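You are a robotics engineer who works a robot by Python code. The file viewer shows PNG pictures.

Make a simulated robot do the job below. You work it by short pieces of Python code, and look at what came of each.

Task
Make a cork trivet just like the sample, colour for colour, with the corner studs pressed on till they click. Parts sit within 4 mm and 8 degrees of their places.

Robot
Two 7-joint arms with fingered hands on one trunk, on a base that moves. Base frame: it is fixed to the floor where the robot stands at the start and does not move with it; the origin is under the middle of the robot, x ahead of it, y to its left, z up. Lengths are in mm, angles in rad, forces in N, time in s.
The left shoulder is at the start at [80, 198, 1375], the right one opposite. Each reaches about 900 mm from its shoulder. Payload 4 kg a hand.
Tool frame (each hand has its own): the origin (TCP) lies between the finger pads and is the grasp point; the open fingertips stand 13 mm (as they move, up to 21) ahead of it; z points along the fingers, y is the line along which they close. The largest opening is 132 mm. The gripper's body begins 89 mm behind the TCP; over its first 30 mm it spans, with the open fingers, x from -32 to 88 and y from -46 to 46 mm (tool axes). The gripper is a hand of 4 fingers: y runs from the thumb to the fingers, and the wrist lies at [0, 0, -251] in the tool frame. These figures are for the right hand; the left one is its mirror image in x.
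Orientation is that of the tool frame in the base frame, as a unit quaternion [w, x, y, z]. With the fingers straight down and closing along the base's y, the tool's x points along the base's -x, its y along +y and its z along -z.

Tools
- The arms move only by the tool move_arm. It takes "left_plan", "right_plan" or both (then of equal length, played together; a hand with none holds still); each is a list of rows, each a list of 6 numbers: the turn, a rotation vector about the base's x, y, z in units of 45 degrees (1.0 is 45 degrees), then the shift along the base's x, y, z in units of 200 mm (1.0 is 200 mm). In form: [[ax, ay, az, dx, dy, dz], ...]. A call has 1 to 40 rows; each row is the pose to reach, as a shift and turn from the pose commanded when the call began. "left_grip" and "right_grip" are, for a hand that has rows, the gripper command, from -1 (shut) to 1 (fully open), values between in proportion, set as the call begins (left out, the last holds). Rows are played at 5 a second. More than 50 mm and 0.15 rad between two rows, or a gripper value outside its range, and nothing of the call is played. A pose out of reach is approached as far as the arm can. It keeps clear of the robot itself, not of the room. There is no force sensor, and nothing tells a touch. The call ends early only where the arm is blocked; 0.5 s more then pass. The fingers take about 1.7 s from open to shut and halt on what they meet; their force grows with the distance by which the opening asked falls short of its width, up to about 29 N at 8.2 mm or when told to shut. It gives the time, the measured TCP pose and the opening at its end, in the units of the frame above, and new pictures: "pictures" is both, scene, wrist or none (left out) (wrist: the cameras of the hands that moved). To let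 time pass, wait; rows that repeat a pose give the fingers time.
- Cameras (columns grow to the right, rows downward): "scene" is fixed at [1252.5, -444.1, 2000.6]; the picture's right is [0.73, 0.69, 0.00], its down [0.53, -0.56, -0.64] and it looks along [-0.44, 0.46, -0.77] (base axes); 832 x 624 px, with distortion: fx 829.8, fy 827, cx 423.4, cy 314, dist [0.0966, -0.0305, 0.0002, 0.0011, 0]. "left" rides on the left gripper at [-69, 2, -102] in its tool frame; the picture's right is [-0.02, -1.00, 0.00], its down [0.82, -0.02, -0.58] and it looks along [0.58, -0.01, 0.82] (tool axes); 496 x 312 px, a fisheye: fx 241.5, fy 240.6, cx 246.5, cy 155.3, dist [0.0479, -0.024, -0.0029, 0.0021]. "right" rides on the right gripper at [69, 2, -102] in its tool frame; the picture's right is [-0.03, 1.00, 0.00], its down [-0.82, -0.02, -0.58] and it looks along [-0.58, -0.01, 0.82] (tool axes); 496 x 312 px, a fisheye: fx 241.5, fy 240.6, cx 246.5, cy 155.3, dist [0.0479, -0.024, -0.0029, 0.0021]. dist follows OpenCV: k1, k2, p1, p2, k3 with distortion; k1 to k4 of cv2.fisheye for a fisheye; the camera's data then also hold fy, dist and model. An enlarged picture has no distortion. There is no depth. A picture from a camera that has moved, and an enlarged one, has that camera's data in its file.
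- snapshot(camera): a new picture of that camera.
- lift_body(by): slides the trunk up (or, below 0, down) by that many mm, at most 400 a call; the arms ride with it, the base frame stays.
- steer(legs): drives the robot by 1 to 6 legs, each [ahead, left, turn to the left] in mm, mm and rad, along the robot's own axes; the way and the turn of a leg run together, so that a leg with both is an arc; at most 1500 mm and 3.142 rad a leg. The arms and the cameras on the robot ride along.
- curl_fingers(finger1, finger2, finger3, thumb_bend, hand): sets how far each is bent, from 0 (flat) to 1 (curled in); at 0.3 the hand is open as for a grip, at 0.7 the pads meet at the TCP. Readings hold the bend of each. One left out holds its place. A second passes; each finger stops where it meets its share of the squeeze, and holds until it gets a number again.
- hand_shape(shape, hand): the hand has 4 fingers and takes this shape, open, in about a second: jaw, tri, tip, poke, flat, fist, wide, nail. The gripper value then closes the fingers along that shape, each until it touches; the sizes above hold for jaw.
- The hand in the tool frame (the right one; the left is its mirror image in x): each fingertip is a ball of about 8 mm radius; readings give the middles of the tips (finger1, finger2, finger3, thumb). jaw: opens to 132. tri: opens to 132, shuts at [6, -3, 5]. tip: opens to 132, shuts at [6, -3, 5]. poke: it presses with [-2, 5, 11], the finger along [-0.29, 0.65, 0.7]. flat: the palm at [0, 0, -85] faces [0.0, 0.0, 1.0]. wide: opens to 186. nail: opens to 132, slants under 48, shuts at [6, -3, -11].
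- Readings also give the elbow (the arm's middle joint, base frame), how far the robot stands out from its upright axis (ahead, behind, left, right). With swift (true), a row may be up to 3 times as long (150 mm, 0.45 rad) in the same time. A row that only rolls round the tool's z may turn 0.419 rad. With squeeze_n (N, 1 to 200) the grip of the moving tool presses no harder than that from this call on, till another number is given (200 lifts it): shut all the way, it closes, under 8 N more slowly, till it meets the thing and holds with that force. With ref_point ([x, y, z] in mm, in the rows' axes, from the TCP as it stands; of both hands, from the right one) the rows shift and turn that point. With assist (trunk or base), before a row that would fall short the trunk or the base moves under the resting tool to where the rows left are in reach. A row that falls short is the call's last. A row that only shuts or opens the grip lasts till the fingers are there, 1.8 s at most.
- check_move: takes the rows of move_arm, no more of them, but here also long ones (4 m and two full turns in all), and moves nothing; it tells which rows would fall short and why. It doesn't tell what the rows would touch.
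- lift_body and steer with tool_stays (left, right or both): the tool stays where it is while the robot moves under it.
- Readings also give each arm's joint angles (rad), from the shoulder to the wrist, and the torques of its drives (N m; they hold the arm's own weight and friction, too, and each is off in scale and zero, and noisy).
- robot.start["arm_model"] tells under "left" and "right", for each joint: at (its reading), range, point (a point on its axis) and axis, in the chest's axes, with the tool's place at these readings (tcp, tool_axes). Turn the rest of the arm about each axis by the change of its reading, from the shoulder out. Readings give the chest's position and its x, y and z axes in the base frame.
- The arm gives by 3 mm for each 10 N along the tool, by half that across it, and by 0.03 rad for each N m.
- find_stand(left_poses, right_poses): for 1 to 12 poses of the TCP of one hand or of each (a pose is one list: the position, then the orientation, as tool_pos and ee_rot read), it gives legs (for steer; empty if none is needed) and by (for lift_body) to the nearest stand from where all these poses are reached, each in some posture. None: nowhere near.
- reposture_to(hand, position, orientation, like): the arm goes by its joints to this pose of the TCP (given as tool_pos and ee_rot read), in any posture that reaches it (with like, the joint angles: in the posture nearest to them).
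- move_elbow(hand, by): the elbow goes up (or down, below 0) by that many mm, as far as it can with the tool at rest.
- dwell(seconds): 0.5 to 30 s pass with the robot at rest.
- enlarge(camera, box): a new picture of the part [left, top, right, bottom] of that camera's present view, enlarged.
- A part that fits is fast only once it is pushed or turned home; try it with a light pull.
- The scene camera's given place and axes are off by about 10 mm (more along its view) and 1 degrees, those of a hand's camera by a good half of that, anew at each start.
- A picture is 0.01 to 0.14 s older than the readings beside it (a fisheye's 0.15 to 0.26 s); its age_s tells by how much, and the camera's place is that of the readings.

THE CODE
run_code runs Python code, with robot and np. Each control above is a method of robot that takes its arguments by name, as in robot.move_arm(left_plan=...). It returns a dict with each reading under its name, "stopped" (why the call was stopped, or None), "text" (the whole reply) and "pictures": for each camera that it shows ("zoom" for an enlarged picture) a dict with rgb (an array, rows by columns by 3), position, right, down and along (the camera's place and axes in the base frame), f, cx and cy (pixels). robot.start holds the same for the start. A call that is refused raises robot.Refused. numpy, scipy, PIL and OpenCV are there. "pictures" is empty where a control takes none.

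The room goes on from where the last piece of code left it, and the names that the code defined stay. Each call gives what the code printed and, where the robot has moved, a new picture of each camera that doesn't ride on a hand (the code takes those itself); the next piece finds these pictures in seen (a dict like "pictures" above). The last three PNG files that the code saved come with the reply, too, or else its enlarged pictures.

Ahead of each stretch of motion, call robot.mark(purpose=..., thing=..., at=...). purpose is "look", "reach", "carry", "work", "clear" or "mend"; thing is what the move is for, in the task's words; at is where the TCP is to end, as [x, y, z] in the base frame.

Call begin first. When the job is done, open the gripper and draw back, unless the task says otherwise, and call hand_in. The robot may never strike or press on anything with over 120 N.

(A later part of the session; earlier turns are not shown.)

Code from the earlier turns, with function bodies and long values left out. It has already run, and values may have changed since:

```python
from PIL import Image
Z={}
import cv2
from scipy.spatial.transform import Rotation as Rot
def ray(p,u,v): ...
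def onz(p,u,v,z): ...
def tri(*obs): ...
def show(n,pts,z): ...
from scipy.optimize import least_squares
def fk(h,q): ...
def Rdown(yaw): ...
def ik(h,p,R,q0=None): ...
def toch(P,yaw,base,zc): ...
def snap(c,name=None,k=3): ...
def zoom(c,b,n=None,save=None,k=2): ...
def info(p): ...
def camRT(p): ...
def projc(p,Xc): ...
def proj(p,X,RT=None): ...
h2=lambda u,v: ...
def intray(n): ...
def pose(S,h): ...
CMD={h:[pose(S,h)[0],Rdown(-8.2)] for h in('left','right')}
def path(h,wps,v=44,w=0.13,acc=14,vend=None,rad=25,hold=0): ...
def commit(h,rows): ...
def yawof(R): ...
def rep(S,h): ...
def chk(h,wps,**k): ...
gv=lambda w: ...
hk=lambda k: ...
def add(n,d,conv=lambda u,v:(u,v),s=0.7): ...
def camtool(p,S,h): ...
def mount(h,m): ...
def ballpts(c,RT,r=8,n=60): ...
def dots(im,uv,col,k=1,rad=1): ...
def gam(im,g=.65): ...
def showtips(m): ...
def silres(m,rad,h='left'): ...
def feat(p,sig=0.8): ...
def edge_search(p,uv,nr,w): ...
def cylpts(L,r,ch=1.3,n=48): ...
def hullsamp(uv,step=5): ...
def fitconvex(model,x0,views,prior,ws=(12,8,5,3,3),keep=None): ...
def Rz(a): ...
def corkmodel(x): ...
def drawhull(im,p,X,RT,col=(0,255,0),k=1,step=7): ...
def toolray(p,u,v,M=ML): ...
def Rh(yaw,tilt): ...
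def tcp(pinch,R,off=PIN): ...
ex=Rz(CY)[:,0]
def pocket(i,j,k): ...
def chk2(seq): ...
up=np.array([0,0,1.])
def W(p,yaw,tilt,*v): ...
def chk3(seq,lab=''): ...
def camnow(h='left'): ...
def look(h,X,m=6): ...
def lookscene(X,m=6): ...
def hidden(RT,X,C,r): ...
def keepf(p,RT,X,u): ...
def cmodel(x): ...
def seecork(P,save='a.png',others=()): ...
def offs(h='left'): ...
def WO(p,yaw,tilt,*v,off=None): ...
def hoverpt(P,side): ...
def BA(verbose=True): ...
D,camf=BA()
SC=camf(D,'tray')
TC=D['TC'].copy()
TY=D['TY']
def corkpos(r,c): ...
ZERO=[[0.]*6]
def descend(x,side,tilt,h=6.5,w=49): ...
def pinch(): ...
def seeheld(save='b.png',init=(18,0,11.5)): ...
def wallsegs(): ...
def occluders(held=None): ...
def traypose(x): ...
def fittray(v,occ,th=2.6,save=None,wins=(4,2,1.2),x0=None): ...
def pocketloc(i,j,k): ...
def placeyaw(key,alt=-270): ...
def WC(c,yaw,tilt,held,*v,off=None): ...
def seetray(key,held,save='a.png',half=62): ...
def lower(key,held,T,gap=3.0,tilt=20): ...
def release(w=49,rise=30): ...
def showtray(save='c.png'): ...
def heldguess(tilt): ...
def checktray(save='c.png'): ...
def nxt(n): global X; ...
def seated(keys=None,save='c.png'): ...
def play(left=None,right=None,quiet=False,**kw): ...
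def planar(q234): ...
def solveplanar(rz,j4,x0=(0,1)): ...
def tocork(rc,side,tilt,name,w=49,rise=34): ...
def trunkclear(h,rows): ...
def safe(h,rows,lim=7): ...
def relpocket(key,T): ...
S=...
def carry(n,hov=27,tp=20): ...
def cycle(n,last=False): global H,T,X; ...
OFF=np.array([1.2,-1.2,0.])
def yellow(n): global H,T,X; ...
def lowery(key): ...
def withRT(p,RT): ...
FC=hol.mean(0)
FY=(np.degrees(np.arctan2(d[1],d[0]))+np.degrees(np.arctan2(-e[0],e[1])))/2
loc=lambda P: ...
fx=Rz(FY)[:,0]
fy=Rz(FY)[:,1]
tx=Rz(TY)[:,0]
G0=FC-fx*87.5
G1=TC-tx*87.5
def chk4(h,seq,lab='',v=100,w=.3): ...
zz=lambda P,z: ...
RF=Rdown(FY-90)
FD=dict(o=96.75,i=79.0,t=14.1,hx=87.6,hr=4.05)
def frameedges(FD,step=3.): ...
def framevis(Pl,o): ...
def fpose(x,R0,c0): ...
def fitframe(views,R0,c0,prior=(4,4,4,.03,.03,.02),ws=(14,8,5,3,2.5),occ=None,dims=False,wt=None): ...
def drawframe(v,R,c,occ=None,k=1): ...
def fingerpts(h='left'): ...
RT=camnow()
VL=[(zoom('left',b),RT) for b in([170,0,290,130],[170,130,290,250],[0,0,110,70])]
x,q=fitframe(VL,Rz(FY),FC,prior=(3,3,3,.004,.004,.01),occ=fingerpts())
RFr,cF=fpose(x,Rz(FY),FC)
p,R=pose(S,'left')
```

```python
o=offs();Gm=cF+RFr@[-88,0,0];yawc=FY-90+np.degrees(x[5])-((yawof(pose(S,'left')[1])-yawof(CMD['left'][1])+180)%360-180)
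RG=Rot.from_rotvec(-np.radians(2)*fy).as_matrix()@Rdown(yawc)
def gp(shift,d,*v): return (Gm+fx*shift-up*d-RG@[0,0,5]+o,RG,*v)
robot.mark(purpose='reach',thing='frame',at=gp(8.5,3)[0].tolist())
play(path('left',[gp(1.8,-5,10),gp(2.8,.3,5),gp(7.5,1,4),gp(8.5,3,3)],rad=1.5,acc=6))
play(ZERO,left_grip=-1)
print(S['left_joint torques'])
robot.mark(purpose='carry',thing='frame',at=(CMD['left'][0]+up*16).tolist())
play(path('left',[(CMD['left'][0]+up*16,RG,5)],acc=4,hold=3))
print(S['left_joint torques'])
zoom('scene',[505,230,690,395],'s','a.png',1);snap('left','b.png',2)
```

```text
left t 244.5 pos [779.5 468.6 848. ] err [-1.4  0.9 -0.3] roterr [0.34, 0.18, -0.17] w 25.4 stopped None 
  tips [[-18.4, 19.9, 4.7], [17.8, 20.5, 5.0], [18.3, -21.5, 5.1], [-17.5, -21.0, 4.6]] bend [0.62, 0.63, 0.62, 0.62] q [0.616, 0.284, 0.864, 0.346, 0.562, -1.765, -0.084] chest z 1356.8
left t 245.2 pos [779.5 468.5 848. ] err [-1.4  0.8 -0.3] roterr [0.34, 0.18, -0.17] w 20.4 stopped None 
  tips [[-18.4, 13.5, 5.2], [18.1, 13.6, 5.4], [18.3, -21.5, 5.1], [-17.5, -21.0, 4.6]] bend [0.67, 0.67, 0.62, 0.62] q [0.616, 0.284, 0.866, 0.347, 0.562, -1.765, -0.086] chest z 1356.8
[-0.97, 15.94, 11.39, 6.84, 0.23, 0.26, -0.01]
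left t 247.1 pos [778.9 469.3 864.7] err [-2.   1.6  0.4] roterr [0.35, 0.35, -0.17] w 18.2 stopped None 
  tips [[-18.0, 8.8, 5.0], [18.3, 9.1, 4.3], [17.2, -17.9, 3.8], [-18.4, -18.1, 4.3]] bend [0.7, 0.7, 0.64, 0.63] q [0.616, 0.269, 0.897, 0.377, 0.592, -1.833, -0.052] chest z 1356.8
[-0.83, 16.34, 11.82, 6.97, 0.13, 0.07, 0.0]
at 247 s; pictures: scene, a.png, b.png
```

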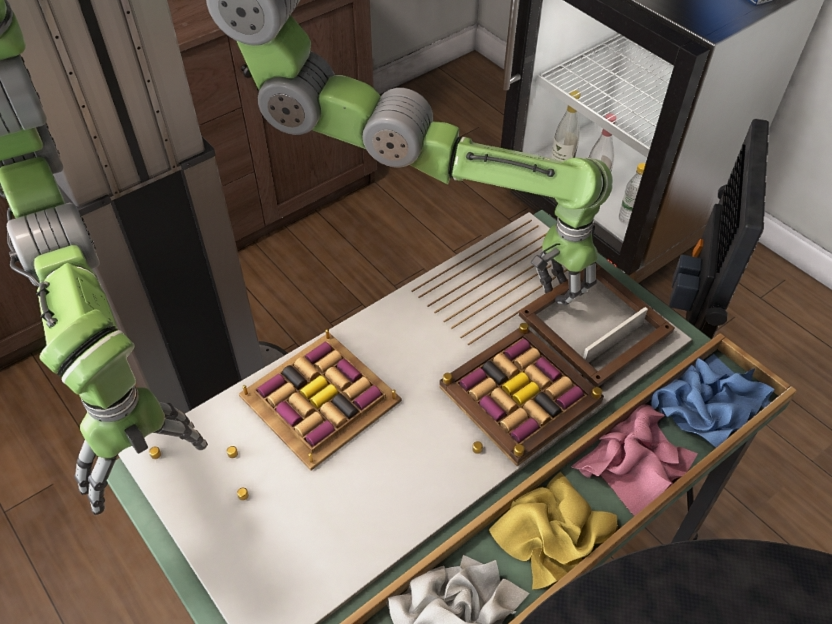

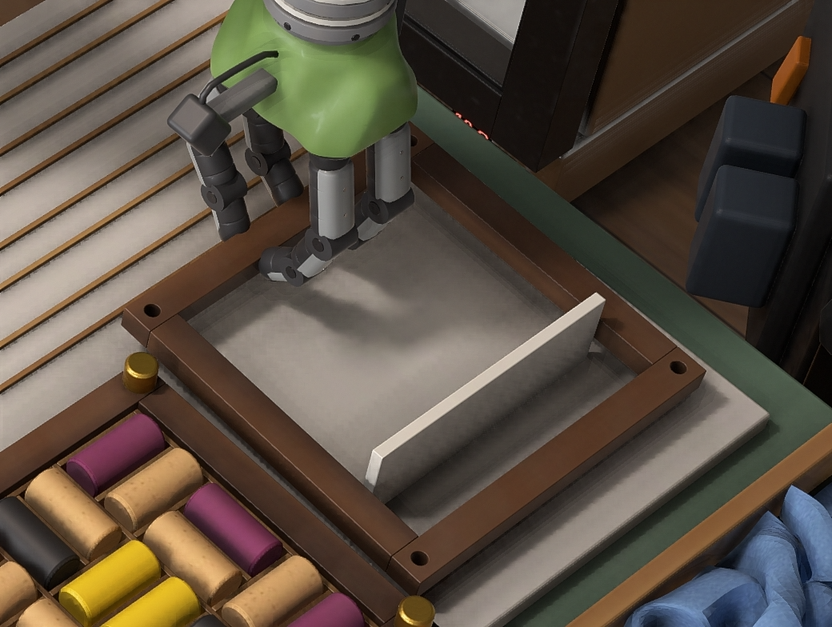

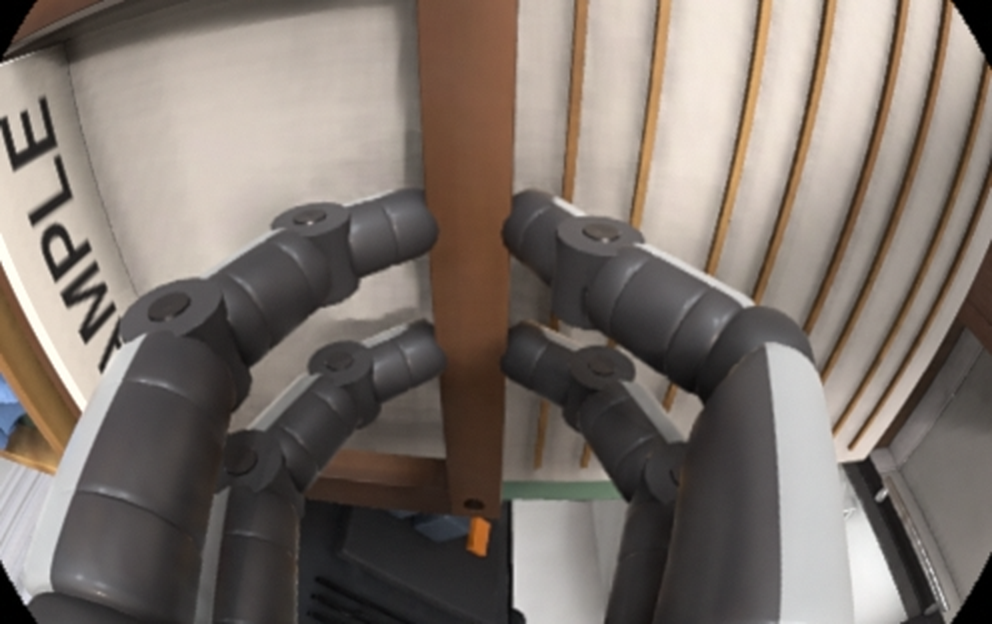

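```python
def framenow(R0,c0,extra=(),prior=(5,5,6,.02,.05,.02),save='a.png',scene=True):
    RT=camnow();occ=fingerpts()
    V=[(zoom('left',b),RT) for b in([170,0,290,130],[170,130,290,270],[0,0,110,70])]
    if scene: V.append(lookscene(np.array([[a,b,z] for a in(-100,100) for b in(-100,100) for z in(0,-14)])@R0.T+c0,4))
    V+=list(extra)
    x,q=fitframe(V,R0,c0,prior=prior,occ=occ);R,c=fpose(x,R0,c0);p,Rt=pose(S,'left')
    print(' frame c',c,'euler',Rot.from_matrix(R).as_euler('ZYX',degrees=True).round(2).tolist(),q)
    print(' in tool: rail',Rt.T@(c+R@[-88,0,0]-p),'rot',np.degrees(Rot.from_matrix(Rt.T@R@(Rdown(-90)).astype(float)).as_rotvec()).round(2).tolist())
    Image.fromarray(np.hstack([drawframe(v,R,c,occ)[:496] for v in V[:3]])).save(save)
    if scene: Image.fromarray(drawframe(V[3],R,c,occ)).save('b.png')
    return R,c
FD['t']=13.5
Rf,cf=framenow(Rz(FY)@Rot.from_euler('y',1,degrees=True).as_matrix(),cF+fx*4+up*13,scene=False)
v=lookscene(np.array([[a,b,z] for a in(-100,100) for b in(-100,100) for z in(0,-14)])@Rf.T+cf,4)
x,q=fitframe([v],Rf,cf,occ=fingerpts());R2,c2=fpose(x,Rf,cf);print('scene only',c2,Rot.from_matrix(R2).as_euler('ZYX',degrees=True).round(2).tolist(),q);Image.fromarray(drawframe(v,R2,c2,fingerpts())).save('b.png')
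```

```text
frame c [861.9 455.6 859.6] euler [-8.85, 1.65, -1.17] (0.37, 0.8, [43, 98, 83])
 in tool: rail [-0.8 -4.   2.4] rot [3.26, -1.46, -0.19]
scene only [862.8 456.4 860.3] [-8.87, 2.83, 0.46] (0.27, 0.89, [650])
at 247 s; pictures: a.png, b.png
```

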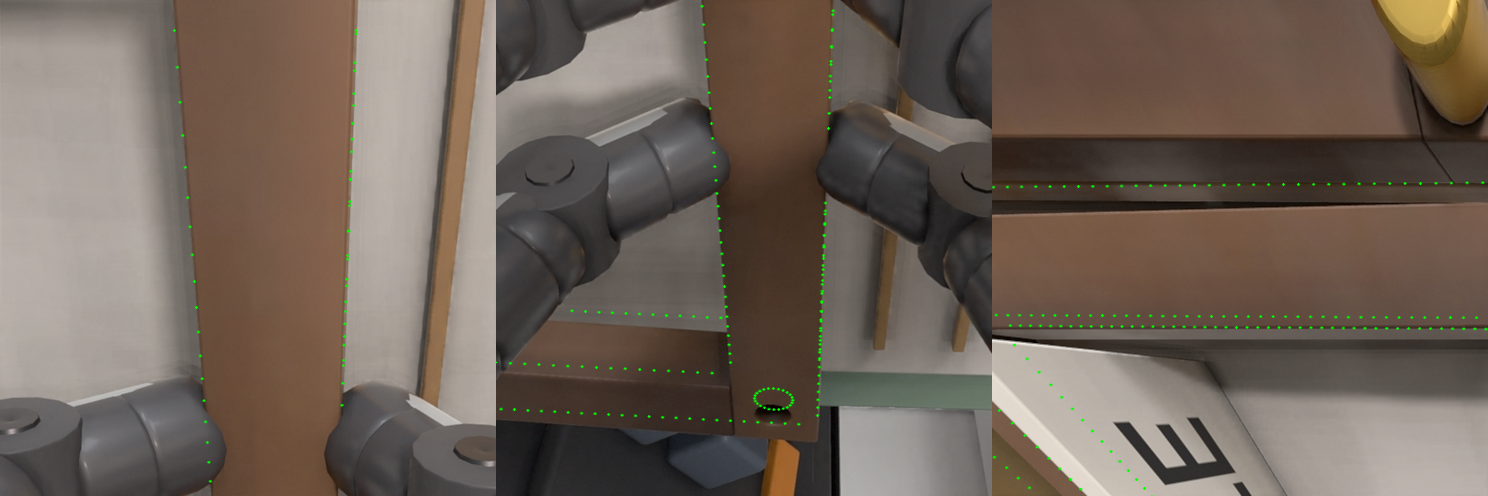

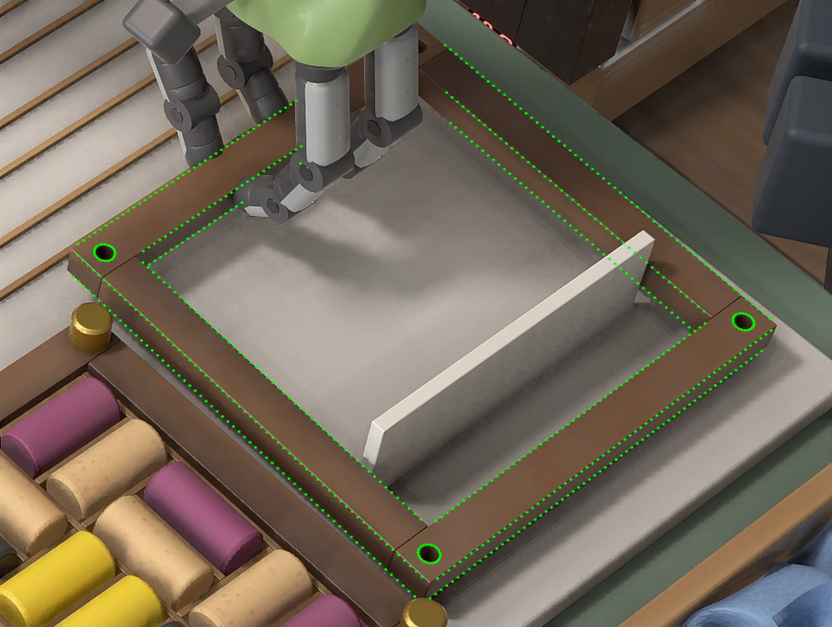

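```python
def framenow(R0,c0,extra=(),prior=(3,3,3,.01,.01,.01),ws=(8,5,3,2.5),save='a.png',scene=True):
    RT=camnow();occ=fingerpts()
    V=[(zoom('left',b),RT) for b in([170,0,290,130],[130,130,290,290],[0,0,110,70])]
    if scene: V.append(lookscene(np.array([[a,b,z] for a in(-100,100) for b in(-100,100) for z in(0,-14)])@R0.T+c0,4))
    V+=list(extra)
    x,q=fitframe(V,R0,c0,prior=prior,occ=occ,ws=ws);R,c=fpose(x,R0,c0);p,Rt=pose(S,'left')
    print(' frame c',c,'euler',Rot.from_matrix(R).as_euler('ZYX',degrees=True).round(2).tolist(),q)
    print(' in tool: rail',Rt.T@(c+R@[-88,0,0]-p),'rot',np.degrees(Rot.from_matrix(Rt.T@R@(Rdown(-90)).astype(float)).as_rotvec()).round(2).tolist())
    Image.fromarray(np.hstack([drawframe(v,R,c,occ)[:496] for v in V[:3]])).save(save)
    if scene: Image.fromarray(drawframe(V[3],R,c,occ)).save('b.png')
    return R,c
Rf,cf=framenow(R2,c2,scene=False,ws=(14,8,5,3,2.5))
```

```text
frame c [862.1 457.1 858.1] euler [-8.7, 2.88, 0.4] (0.25, 0.91, [46, 164, 141])
 in tool: rail [ 0.5 -3.9  2. ] rot [4.49, 0.11, -0.28]
at 247 s; pictures: a.png
```

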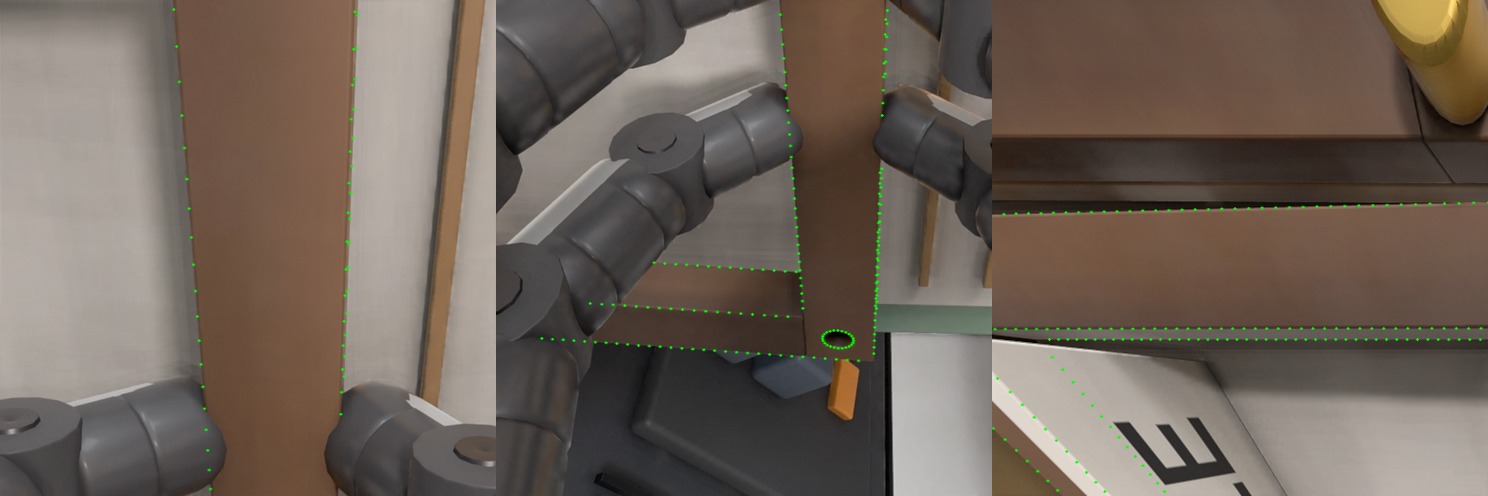

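```python
def inhand(R,c): p,Rt=pose(S,'left');return Rt.T@R,Rt.T@(c-p)
def predict(IH): p,Rt=pose(S,'left');return Rt@IH[0],p+Rt@IH[1]
IH=inhand(Rf,cf);p0,R0=CMD['left'];RL=Rot.from_rotvec(-np.radians(2)*fy).as_matrix()@R0
robot.mark(purpose='carry',thing='frame',at=(p0+up*44).tolist())
play(safe('left',path('left',[(p0+up*44,RL,12)],acc=5,hold=3)))
Rf,cf=framenow(*predict(IH),scene=False,ws=(14,8,5,3,2.5));IH=inhand(Rf,cf)
```

```text
left t 248.9 pos [779.  467.9 907.9] err [-1.9  0.2 -0.4] roterr [0.18, 0.08, -0.33] w 18.3 stopped None 
  tips [[-18.0, 8.8, 5.0], [18.3, 9.1, 4.3], [17.2, -17.9, 3.8], [-18.4, -18.1, 4.3]] bend [0.7, 0.7, 0.64, 0.63] q [0.627, 0.188, 1.058, 0.401, 0.67, -1.939, -0.009] chest z 1356.8
 frame c [862.3 455.4 904.7] euler [-8.96, 0.6, 0.11] (0.27, 0.93, [46, 162, 155])
 in tool: rail [ 0.6 -3.9  2. ] rot [4.49, -0.03, -0.2]
at 249 s; pictures: scene, a.png
```

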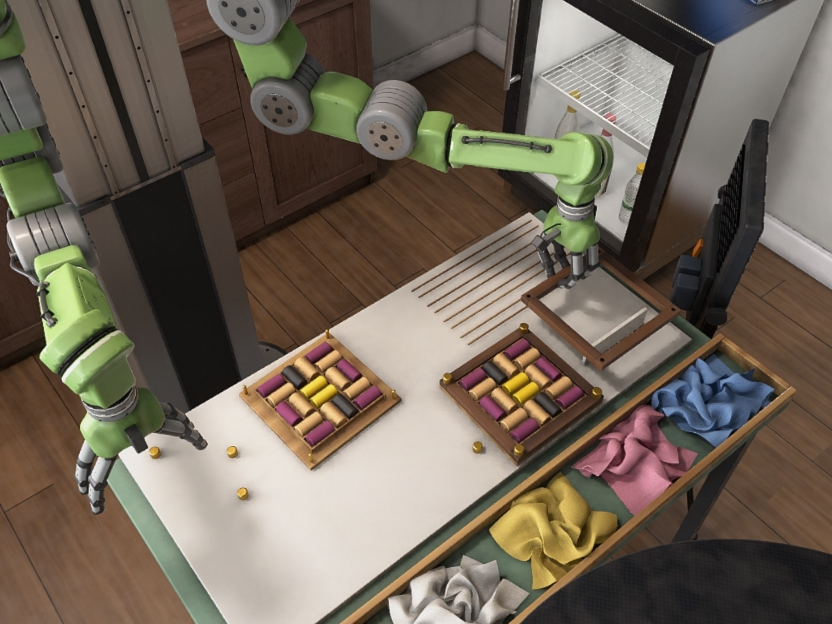

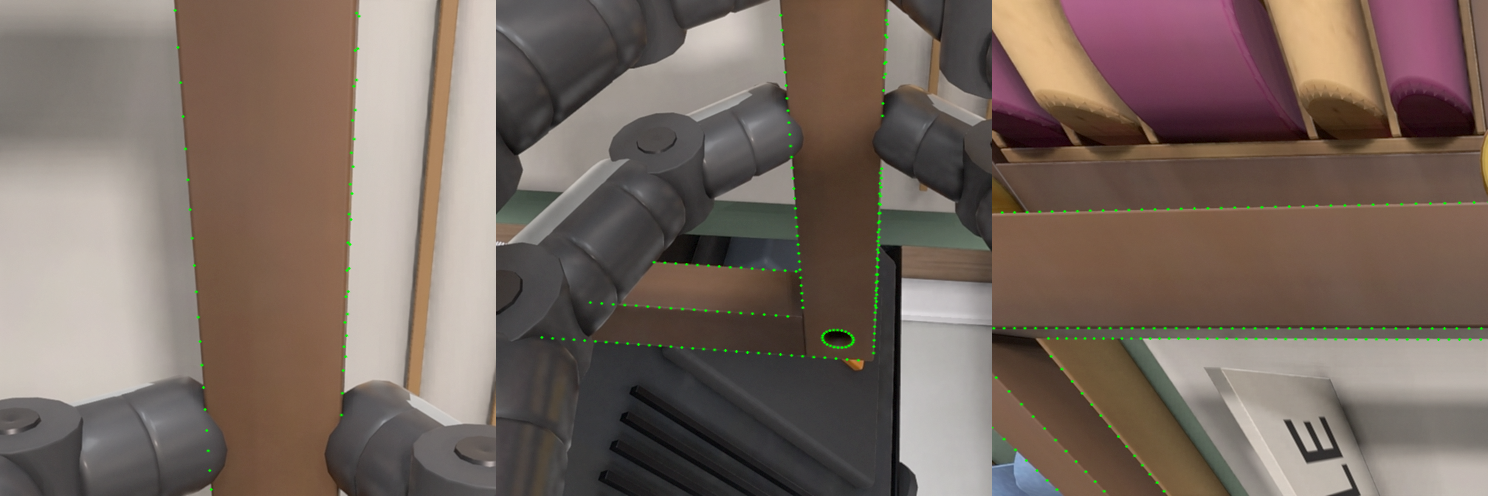

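```python
def WF(c,R,*v,off=None):
    Rt=R@IH[0].T;return (np.array(c,float)-Rt@IH[1]+(OFF if off is None else off),Rt,*v)
Ry=lambda a:Rot.from_euler('y',a,degrees=True).as_matrix()
TCm=TC+[.9,-.5,-.5];Rs=Rz(TY)@Ry(.8)
wp=[WF((822,250,903),Rz(-8)@Ry(.8)),WF((725,85,898),Rz(-6)@Ry(.8)),WF(zz(TCm,893),Rs),WF(zz(TCm,883),Rs,8)]
rows=path('left',wp,v=34,acc=7,rad=45,hold=5);print(len(rows),trunkclear('left',rows))
robot.mark(purpose='carry',thing='frame',at=WF(zz(TCm,872),Rs)[0].tolist())
play(safe('left',rows))
Rf,cf=framenow(*predict(IH),scene=False,ws=(14,8,5,3,2.5));IH=inhand(Rf,cf)
snap('left','b.png',2);checktray()
```

```text
26 21.4833506421967
left t 254.8 pos [528.2  23.5 886.2] err [-1.3  0.8 -0.3] roterr [0.13, 0.29, -0.05] w 18.3 stopped None 
  tips [[-18.0, 8.8, 5.0], [18.3, 9.1, 4.3], [17.2, -17.9, 3.8], [-18.4, -18.1, 4.3]] bend [0.7, 0.7, 0.64, 0.63] q [-0.654, -1.026, 1.656, 1.0, 0.586, -1.934, 1.339] chest z 1356.2
 frame c [612.2  17.2 882.1] euler [-4.63, 1.07, -0.0] (0.33, 0.93, [46, 159, 154])
 in tool: rail [ 0.5 -3.9  2.3] rot [4.47, -0.14, -0.15]
at 255 s; pictures: scene, a.png, b.png, c.png
```

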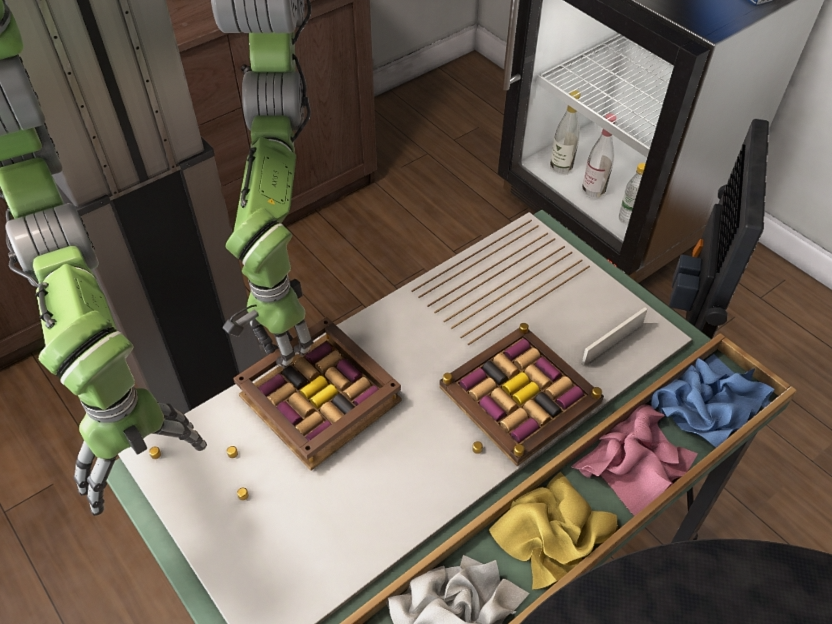

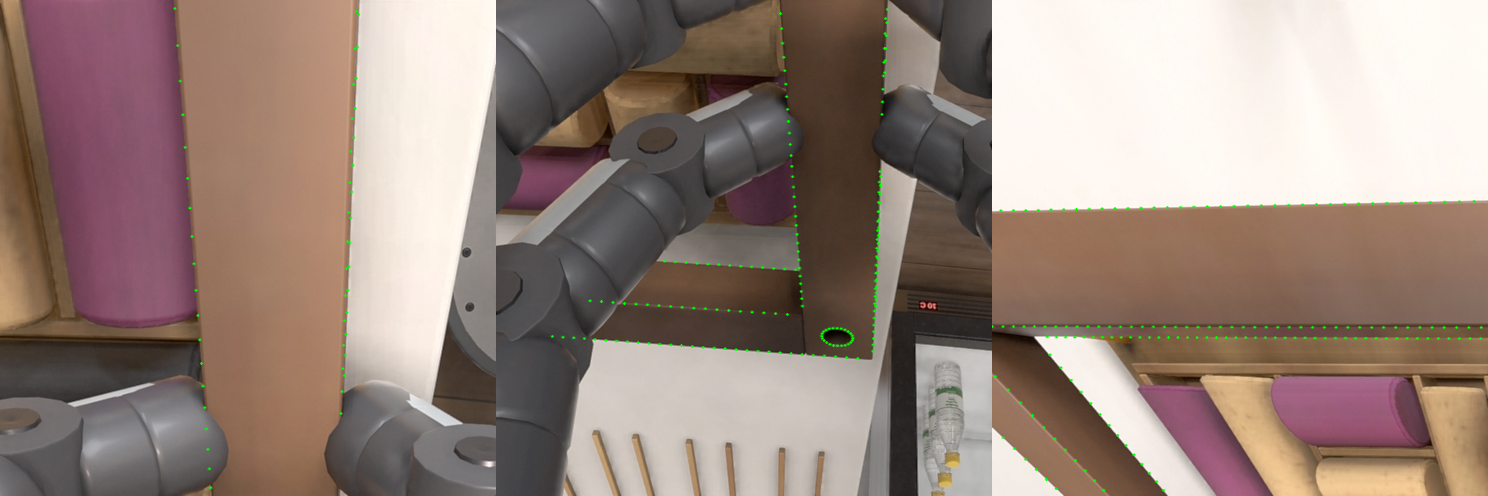

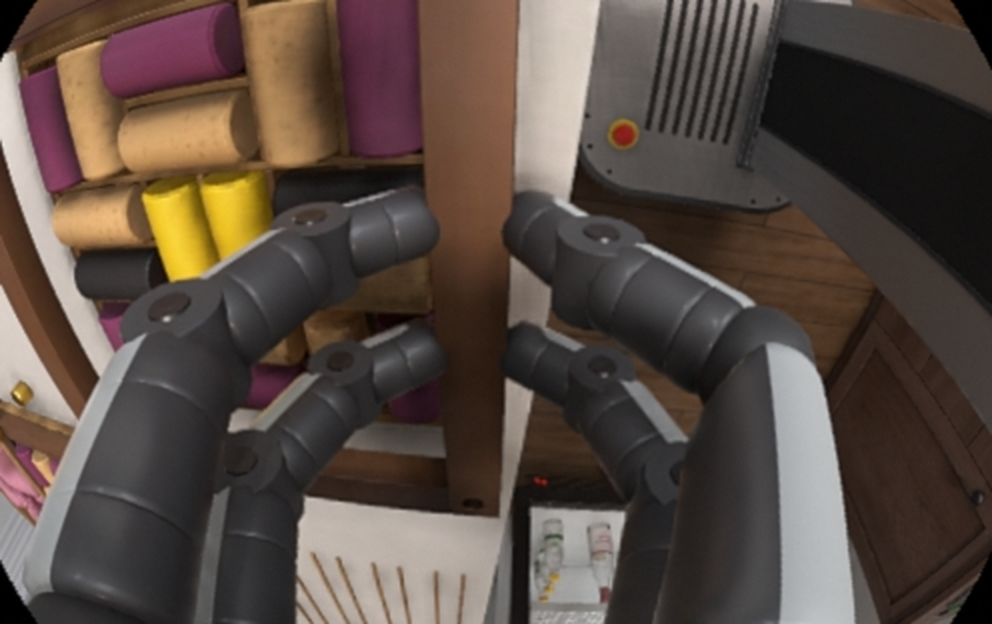

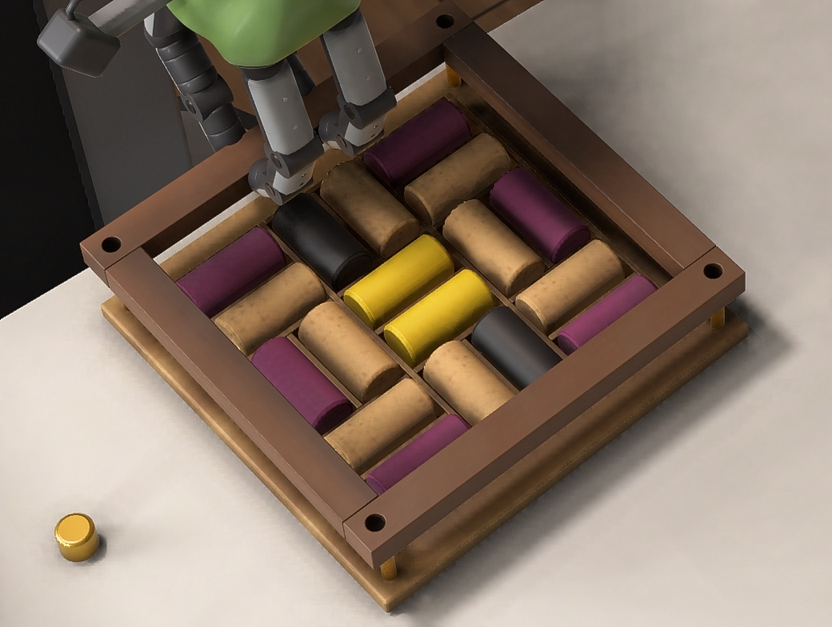

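```python
PINS=np.array([TC+Rz(TY)@[a*87.6,b*87.6,11.1] for a,b in((-1,-1),(1,-1),(1,1),(-1,1))])
HO=lambda R,c:np.array([c+R@[a*87.6,b*87.6,0] for a,b in((-1,-1),(1,-1),(1,1),(-1,1))])
vs=[lookscene(np.array([P+[a,b,z] for a in(-14,14) for b in(-14,14) for z in(-28,24)]),1) for P in PINS]
vr=[look('right',np.array([P+[a,b,z] for a in(-14,14) for b in(-14,14) for z in(-28,24)]),1) for P in PINS[:3]]
vrall=look('right',np.vstack([PINS+up*22,PINS-up*30]),8)
Image.fromarray(np.hstack([gam(v[0]['rgb'][:,100:730],.8) for v in vs[:3]])).save('a.png')
Image.fromarray(np.hstack([gam(v[0]['rgb'],.8) for v in vr+[vrall]])).save('b.png')
```

```text
at 255 s; pictures: a.png, b.png
```

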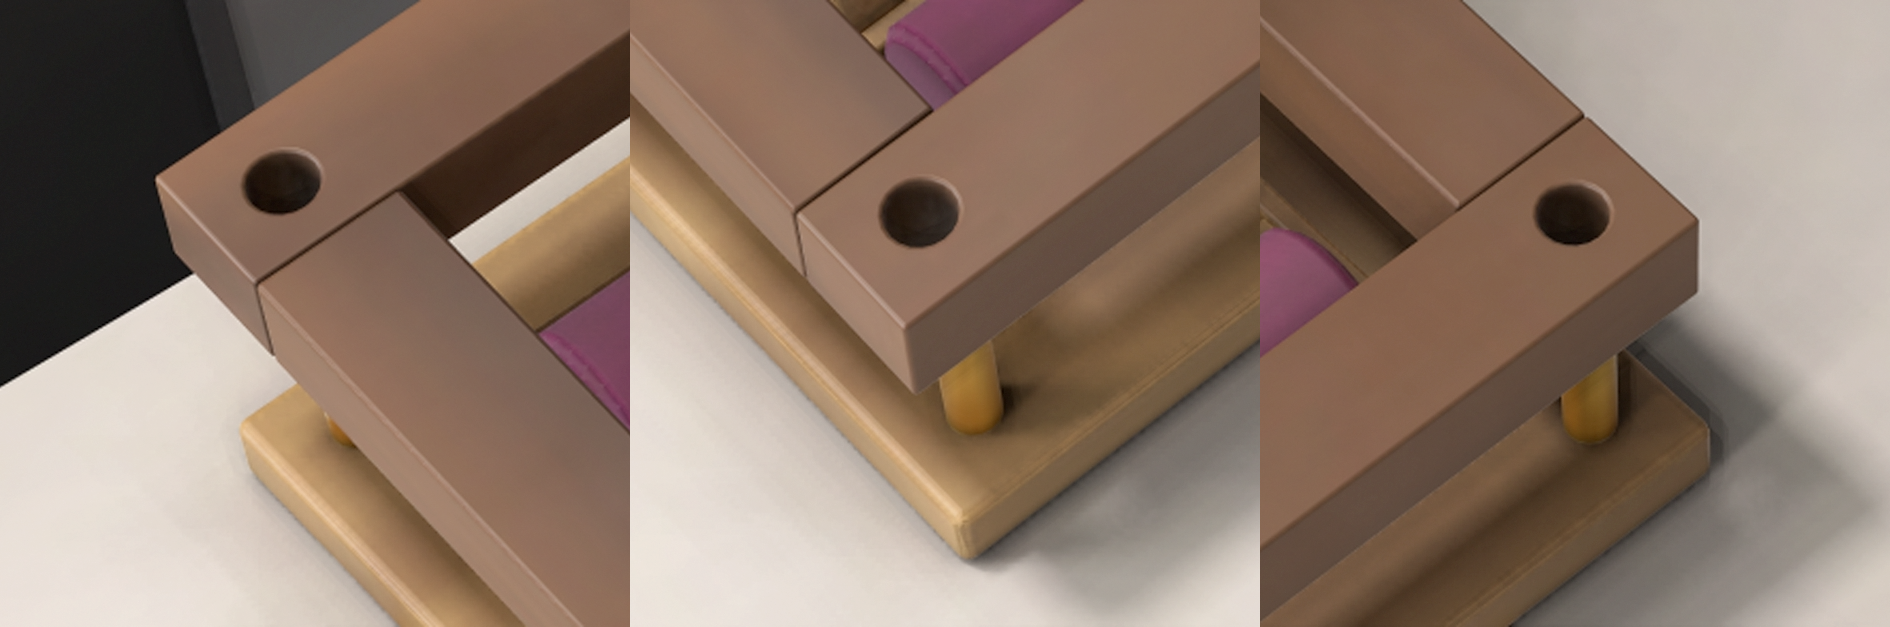

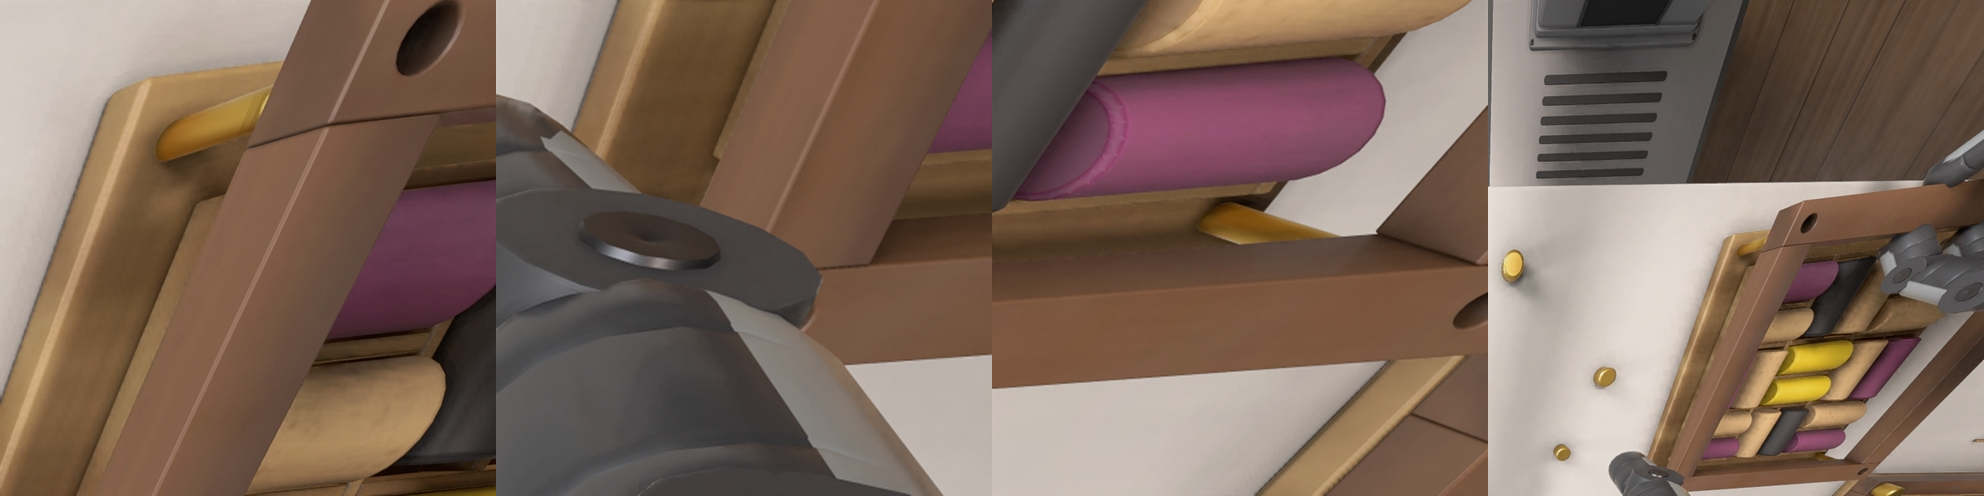

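```python
def regtray(p,RT,occ):
    x,q=fittray((p,RT),occ);R,c=traypose(x);Rc=Rz(TY)@R.T   # maps fitted tray to nominal
    print(' reg',x[:4],np.degrees(x[4:]).round(2).tolist(),q);return Rc@RT[0],Rc@(RT[1]-c)+TC
noocc=(np.array([[0,0,-1e4]]),np.array([1.]))
SC2=regtray(Z['tray'],SC,noocc);R2a=regtray(Z['r2a'],camf(D,'r2a'),noocc);R1a=regtray(Z['r1tray'],camf(D,'r1tray'),noocc)
def vcyl(r,h,ch,n=40):
    th=np.linspace(0,2*np.pi,n,endpoint=False)
    return np.vstack([np.c_[a*np.cos(th),a*np.sin(th),np.full(n,z)] for a,z in((r-ch,0),(r-.3*ch,-.3*ch),(r,-ch),(r,-h))])
PF=[]
for P in PINS:
    x,q=fitconvex(lambda x:vcyl(x[3],21,1.3)+x[:3],np.r_[P,3],[(Z['tray'],SC2),(Z['r1tray'],R1a),(Z['r2a'],R2a)],[2,2,2,.5],ws=(4,3,2,2));print((x[:3]-TC)@Rz(TY),round(x[3],2),q);PF.append(x[:3])
now=zoom('right',[320,0,496,135])
g0=cv2.cvtColor(Z['r2a']['rgb'],cv2.COLOR_RGB2GRAY);g1=cv2.cvtColor(now['rgb'],cv2.COLOR_RGB2GRAY)
pts=np.array([h2(49,524),h2(236,754),h2(149,907),h2(484,470)],np.float32)
p1,st,_=cv2.calcOpticalFlowPyrLK(g0,g1,pts,None,winSize=(25,25),maxLevel=2);print(np.round(p1-pts,2).tolist())
```

```text
reg [ 0.3 -0.6  2.  -0. ] [0.16, -0.03] (0.0, 1.0, 66)
 reg [-0.3 -0.7  0.1  0.2] [-0.07, 0.09] (0.08, 0.98, 66)
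 reg [-0.1 -0.4  0.6  0.1] [-0.05, 0.13] (0.02, 1.0, 65)
[-87.2 -87.2  11.1] 2.78 (0.24, 0.94, 49)
[ 87.4 -87.1  10.5] 2.65 (0.26, 0.88, 41)
[87.3 87.3 11. ] 2.68 (0.13, 1.0, 48)
[-87.2  87.4  11.1] 2.75 (0.23, 1.0, 41)
[[0.36000001430511475, 2.180000066757202], [-0.1599999964237213, 1.3300000429153442], [0.07999999821186066, 0.7400000095367432], [-1.4500000476837158, 2.799999952316284]]
at 255 s; pictures: 404_zoom.png
```

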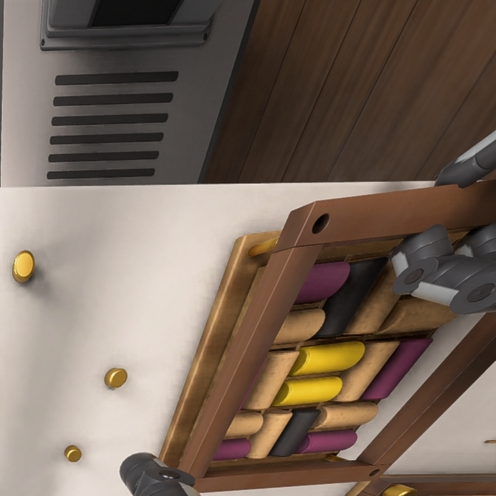

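```python
pr=withRT(Z['r2a'],R2a);Xs=np.array([onz(pr,*u,844.4) for u in pts[:3]])
s=least_squares(lambda x:np.r_[(proj(now,Xs,(Rot.from_rotvec(x[3:]).as_matrix()@R2a[0],R2a[1]+x[:3]))-p1[:3]).ravel()/.15,x/([1.5]*3+[.002]*3)],np.zeros(6),x_scale=[1]*3+[.002]*3);print(s.x[:3],np.degrees(s.x[3:]).round(2).tolist(),s.fun[:6]*.15)
RRn=(Rot.from_rotvec(s.x[3:]).as_matrix()@R2a[0],R2a[1]+s.x[:3])
FD['hx']=87.4
occ=tuple(np.concatenate(z) for z in zip(fingerpts(),fingerpts('right')))
vall=lookscene(np.vstack([HO(Rf,cf)+d for d in([12,12,0],[-12,-12,0],[12,-12,-14],[-12,12,0])]),3)
VV=[(v[0],SC2) for v in vs+[vall]]+[(v[0],RRn) for v in (vr[0],vr[2],vrall)]
for lab,V in(('both',VV),('scene',VV[:5]),('right',VV[5:])):
    x,q=fitframe(V,Rf,cf,prior=(3,3,3,.01,.01,.01),ws=(25,14,8,5,3,2.5),occ=occ);R,c=fpose(x,Rf,cf)
    print(lab,(c-TC)@Rz(TY),(Rot.from_matrix(Rz(-TY)@R).as_euler('ZYX',degrees=True)).round(2).tolist(),q)
    if lab=='both': RB,cB=R,c
Image.fromarray(np.hstack([drawframe(VV[i],RB,cB,occ)[:496,:640] for i in(0,1,5,7)])).save('a.png')
print((HO(RB,cB)-RB[:,2]*13.5-np.array(PF))@Rz(TY))
```

```text
[-1.  -0.3  0.5] [0.0, 0.02, 0.01] [ 0.   0.   0.  -0.1 -0.   0. ]
both [-0.  -1.1 31.7] [-0.26, 0.86, -0.38] (0.5, 0.76, [118, 100, 118, 101, 704, 77, 83, 509])
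scene [-1.5 -0.2 29.2] [-0.2, 1.26, -0.25] (0.45, 0.84, [119, 106, 118, 103, 700])
right [-0.4 -1.4 31.9] [-0.39, 0.75, -0.13] (0.43, 0.84, [86, 91, 508])
[[-1.  -1.2  9. ]
 [-0.4 -2.1  6.9]
 [ 0.4 -1.3  5.3]
 [-0.3 -0.6  7.9]]
at 255 s; pictures: none, as the robot has not moved
```

```python
p0,R0=CMD['left'];piv=cB+RB@[-87.4,0,-13.5]
def fmove(dz,dpitch,*v):
    Rd=Rz(TY)@Rot.from_euler('ZYX',[.25,dpitch,.3],degrees=True).as_matrix()@Rz(-TY)
    tgt=TC+Rz(TY)@[-87.3,0,0];sh=np.r_[(tgt-piv)[:2],dz]
    arm=pose(S,'left')[0]-(cf+Rf@[-87.4,0,-13.5])
    return (p0+sh+Rd@arm-arm,Rd@R0,*v)
print(fmove(0,0)[0]-p0)
robot.mark(purpose='carry',thing='frame',at=fmove(-12.5,.7)[0].tolist())
play(path('left',[fmove(-3,0,3),fmove(-12.5,.7,2.5)],rad=1,acc=3,hold=3))
print(S['left_joint torques'])
Rf,cf=framenow(*predict(IH),scene=False,ws=(14,8,5,3,2.5))
def frameext():
    vall=lookscene(np.vstack([HO(Rf,cf)+d for d in([12,12,0],[-12,-12,0],[12,-12,-14],[-12,12,0])]),3)
    vr=look('right',np.vstack([PINS+up*22,PINS-up*30]),8);occ=tuple(np.concatenate(z) for z in zip(fingerpts(),fingerpts('right')))
    x,q=fitframe([(vall[0],SC2),(vr[0],RRn)],Rf,cf,prior=(3,3,3,.01,.01,.01),ws=(10,6,4,3,2.5),occ=occ);R,c=fpose(x,Rf,cf)
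    print((c-TC)@Rz(TY),(Rot.from_matrix(Rz(-TY)@R).as_euler('ZYX',degrees=True)).round(2).tolist(),q);print((HO(R,c)-R[:,2]*13.5-np.array(PF))@Rz(TY))
    Image.fromarray(vall[0]['rgb']).save('b.png');return R,c
RB,cB=frameext()
```

```text
[ 0.4  0.7 -0. ]
left t 256.5 pos [528.1  23.7 874.1] err [-1.9  0.4  0.2] roterr [0.27, -0.09, 0.11] w 18.3 stopped None 
  tips [[-18.0, 8.8, 5.0], [18.3, 9.1, 4.3], [17.2, -17.9, 3.8], [-18.4, -18.1, 4.3]] bend [0.7, 0.7, 0.64, 0.63] q [-0.654, -0.997, 1.625, 0.986, 0.578, -1.923, 1.342] chest z 1354.0
[-1.17, 3.34, 9.82, 6.75, 0.21, 0.18, 0.03]
 frame c [612.1  17.8 869.7] euler [-4.34, 1.28, 0.56] (0.41, 0.8, [46, 161, 145])
 in tool: rail [ 0.4 -3.9  2.3] rot [4.34, -0.04, -0.01]
[-0.5  0.3 18.9] [0.08, 1.14, 0.11] (0.27, 0.83, [702, 530])
[[-1.  -0.2 -4.2]
 [-0.4 -0.  -7.1]
 [-0.6  0.7 -7.2]
 [-1.3  0.4 -3.8]]
at 257 s; pictures: scene, a.png, b.png
```

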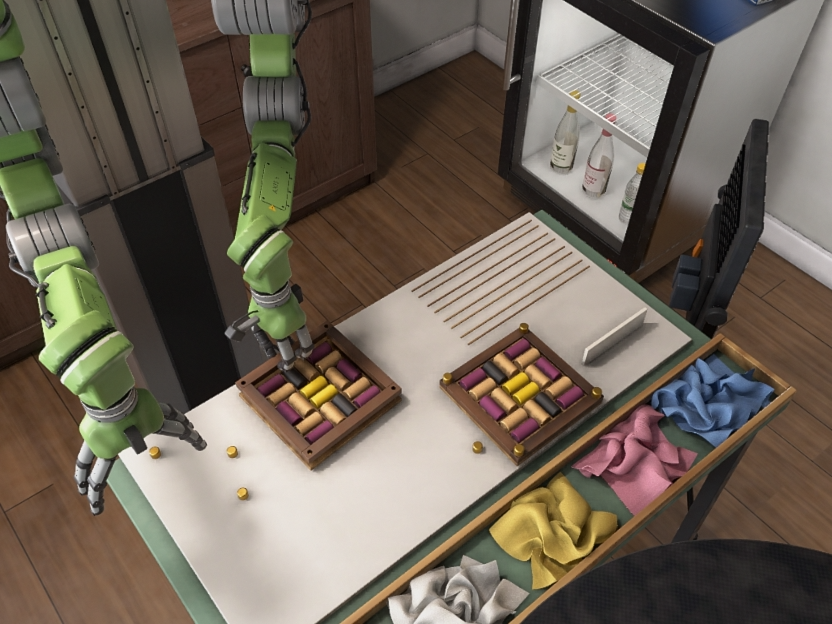

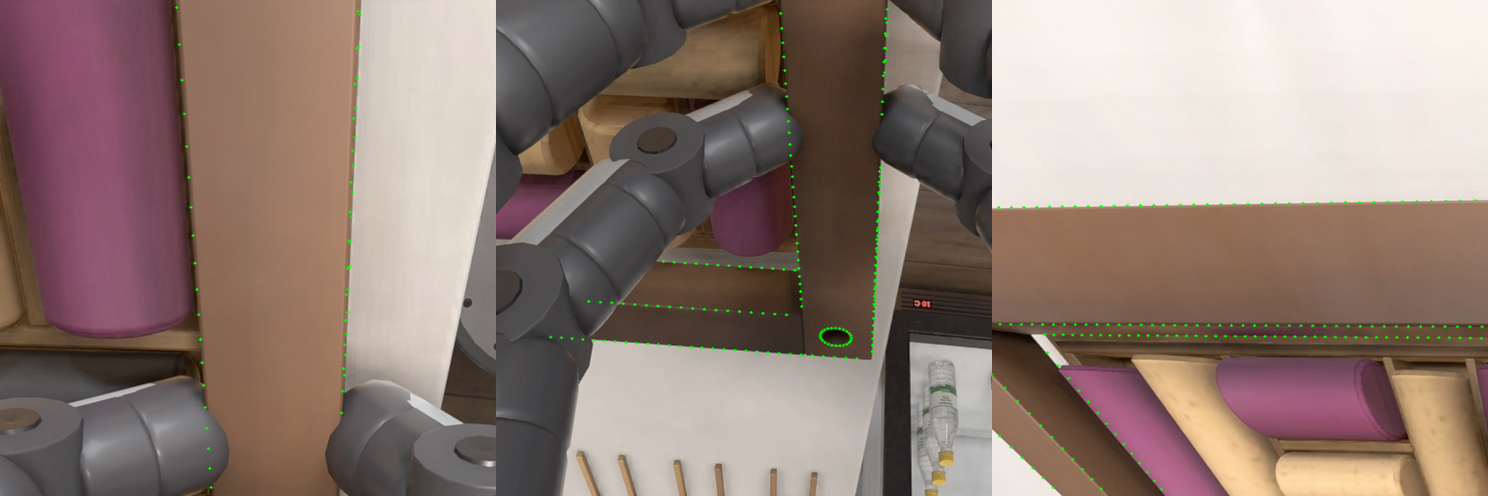

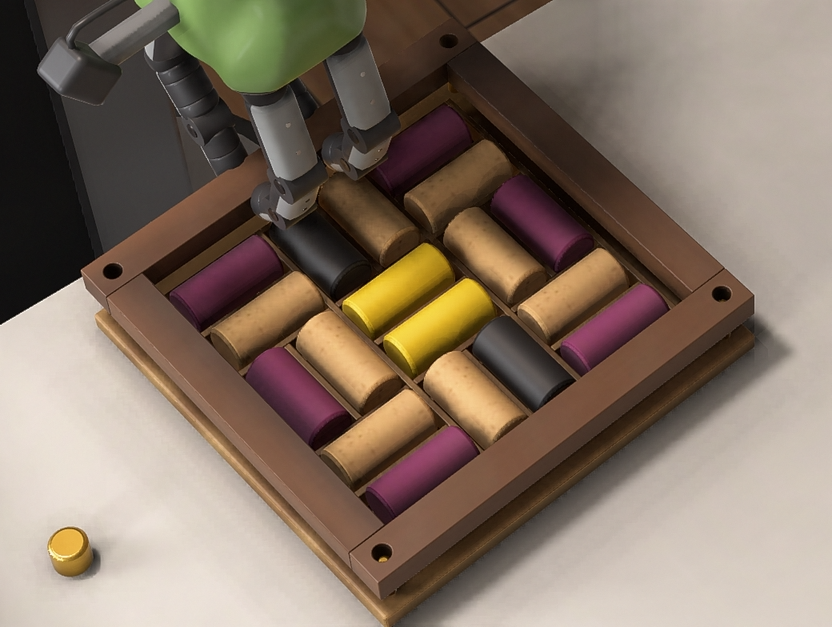

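```python
robot.mark(purpose='clear',thing='frame',at=CMD['left'][0].tolist())
play(ZERO*2,left_grip=gv(30))
Rf,cf=Rz(TY),zz(TC,854.3)
RB,cB=frameext()
```

```text
left t 258.0 pos [528.3  23.9 873.7] err [-1.7  0.6 -0.2] roterr [0.36, 0.15, 0.04] w 25.5 stopped None 
  tips [[-17.9, 14.2, 4.3], [18.0, 15.6, 4.2], [18.0, -20.6, 5.4], [-17.5, -20.3, 3.9]] bend [0.67, 0.67, 0.62, 0.62] q [-0.654, -0.997, 1.625, 0.986, 0.579, -1.923, 1.342] chest z 1353.2
[1.1 0.3 3.5] [-0.09, -0.19, -0.52] (0.49, 0.85, [680, 540])
[[  0.6  -0.1 -20.6]
 [  1.2  -0.5 -19.5]
 [  1.5   0.3 -21.5]
 [  0.8   0.5 -22.1]]
at 258 s; pictures: scene, b.png
```

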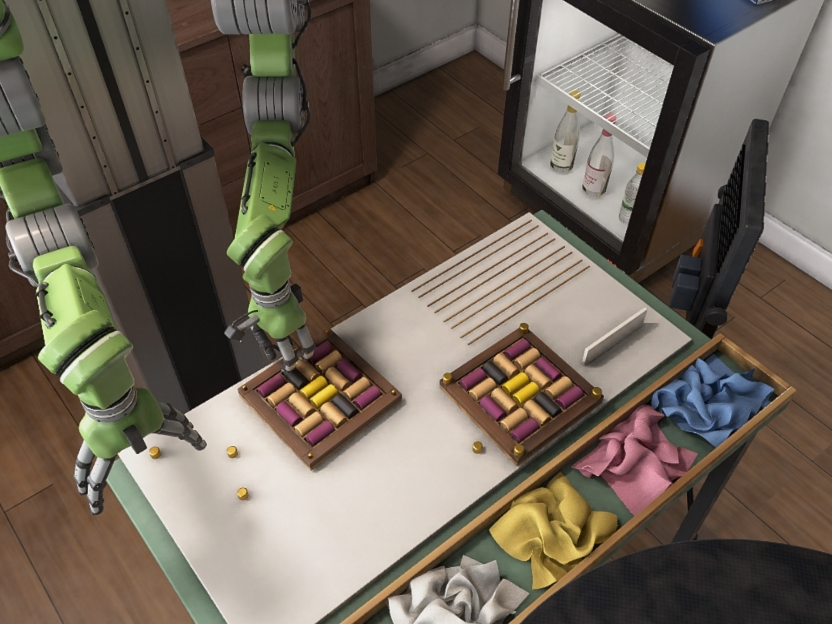

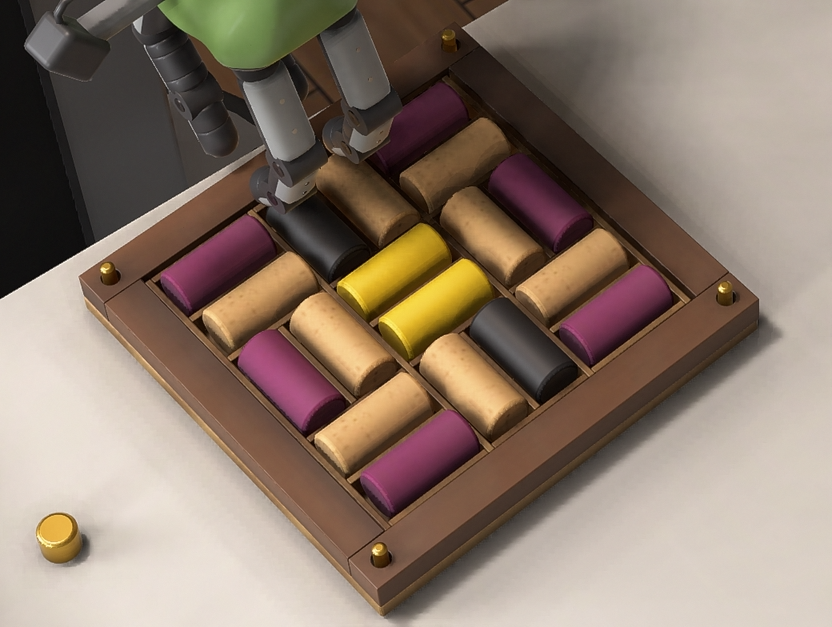

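```python
ST={k:D['P'][k].copy() for k in('s1','s2','s3','s4')}
RS=Rdown(-99);p0,R0=CMD['left']
hp=ST['s4']+up*20
robot.mark(purpose='reach',thing='corner stud',at=tcp(ST['s4']-up*2.5,RS).tolist())
play(safe('left',path('left',[(p0+up*28,R0,16),(tcp(hp+up*22-ex*40,RS)+OFF,RS),(tcp(hp,RS)+OFF,RS,10)],rad=22,hold=4)))
v=look('left',vcyl(8,12,1.5)+ST['s4'],12)
x,q=fitconvex(lambda x:vcyl(x[3],x[4],1.5)+x[:3],np.r_[ST['s4'],8,12],[v],[3,3,.8,.5,1],ws=(25,14,8,5,3),keep=keepf);print(x,x[:3]-ST['s4'],q)
im=v[0]['rgb'].copy();drawhull(im,v[0],vcyl(x[3],x[4],1.5)+x[:3],v[1]);Image.fromarray(im).save('a.png');snap('left','b.png',2)
for k in('s1','s2','s3'):
    x,q=fitconvex(lambda x:vcyl(x[3],x[4],1.5)+x[:3],np.r_[ST[k],8,12],[(Z['studs'],SC),(Z['r1studs'],camf(D,'r1studs')),(Z['rstuds'],camf(D,'rstuds'))],[3,3,2,.5,1],ws=(6,4,3,2));print(k,np.round(x,2).tolist(),q)
checktray()
```

```text
left t 262.1 pos [865.8 104.4 867.8] err [-0.5  1.9 -1.6] roterr [0.25, 0.06, 0.08] w 29.6 stopped None 
  tips [[-18.3, 23.5, 4.8], [18.6, 23.5, 4.5], [18.7, -22.6, 6.2], [-18.2, -23.7, 4.8]] bend [0.61, 0.61, 0.61, 0.61] q [-0.087, 0.639, 0.522, 0.319, 0.552, -1.784, 0.628] chest z 1353.1
[869.4 122.3 844.3   7.9  11.9] [ 1.5  0.8 -0.1] (0.25, 0.93, 147)
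s1 [497.84, -229.81, 845.47, 7.78, 12.53] (0.22, 0.98, 99)
s2 [586.08, -148.19, 845.39, 7.78, 12.35] (0.21, 1.0, 85)
s3 [655.0, -183.96, 845.28, 7.8, 12.28] (0.25, 0.99, 82)
at 262 s; pictures: scene, a.png, b.png, c.png
```

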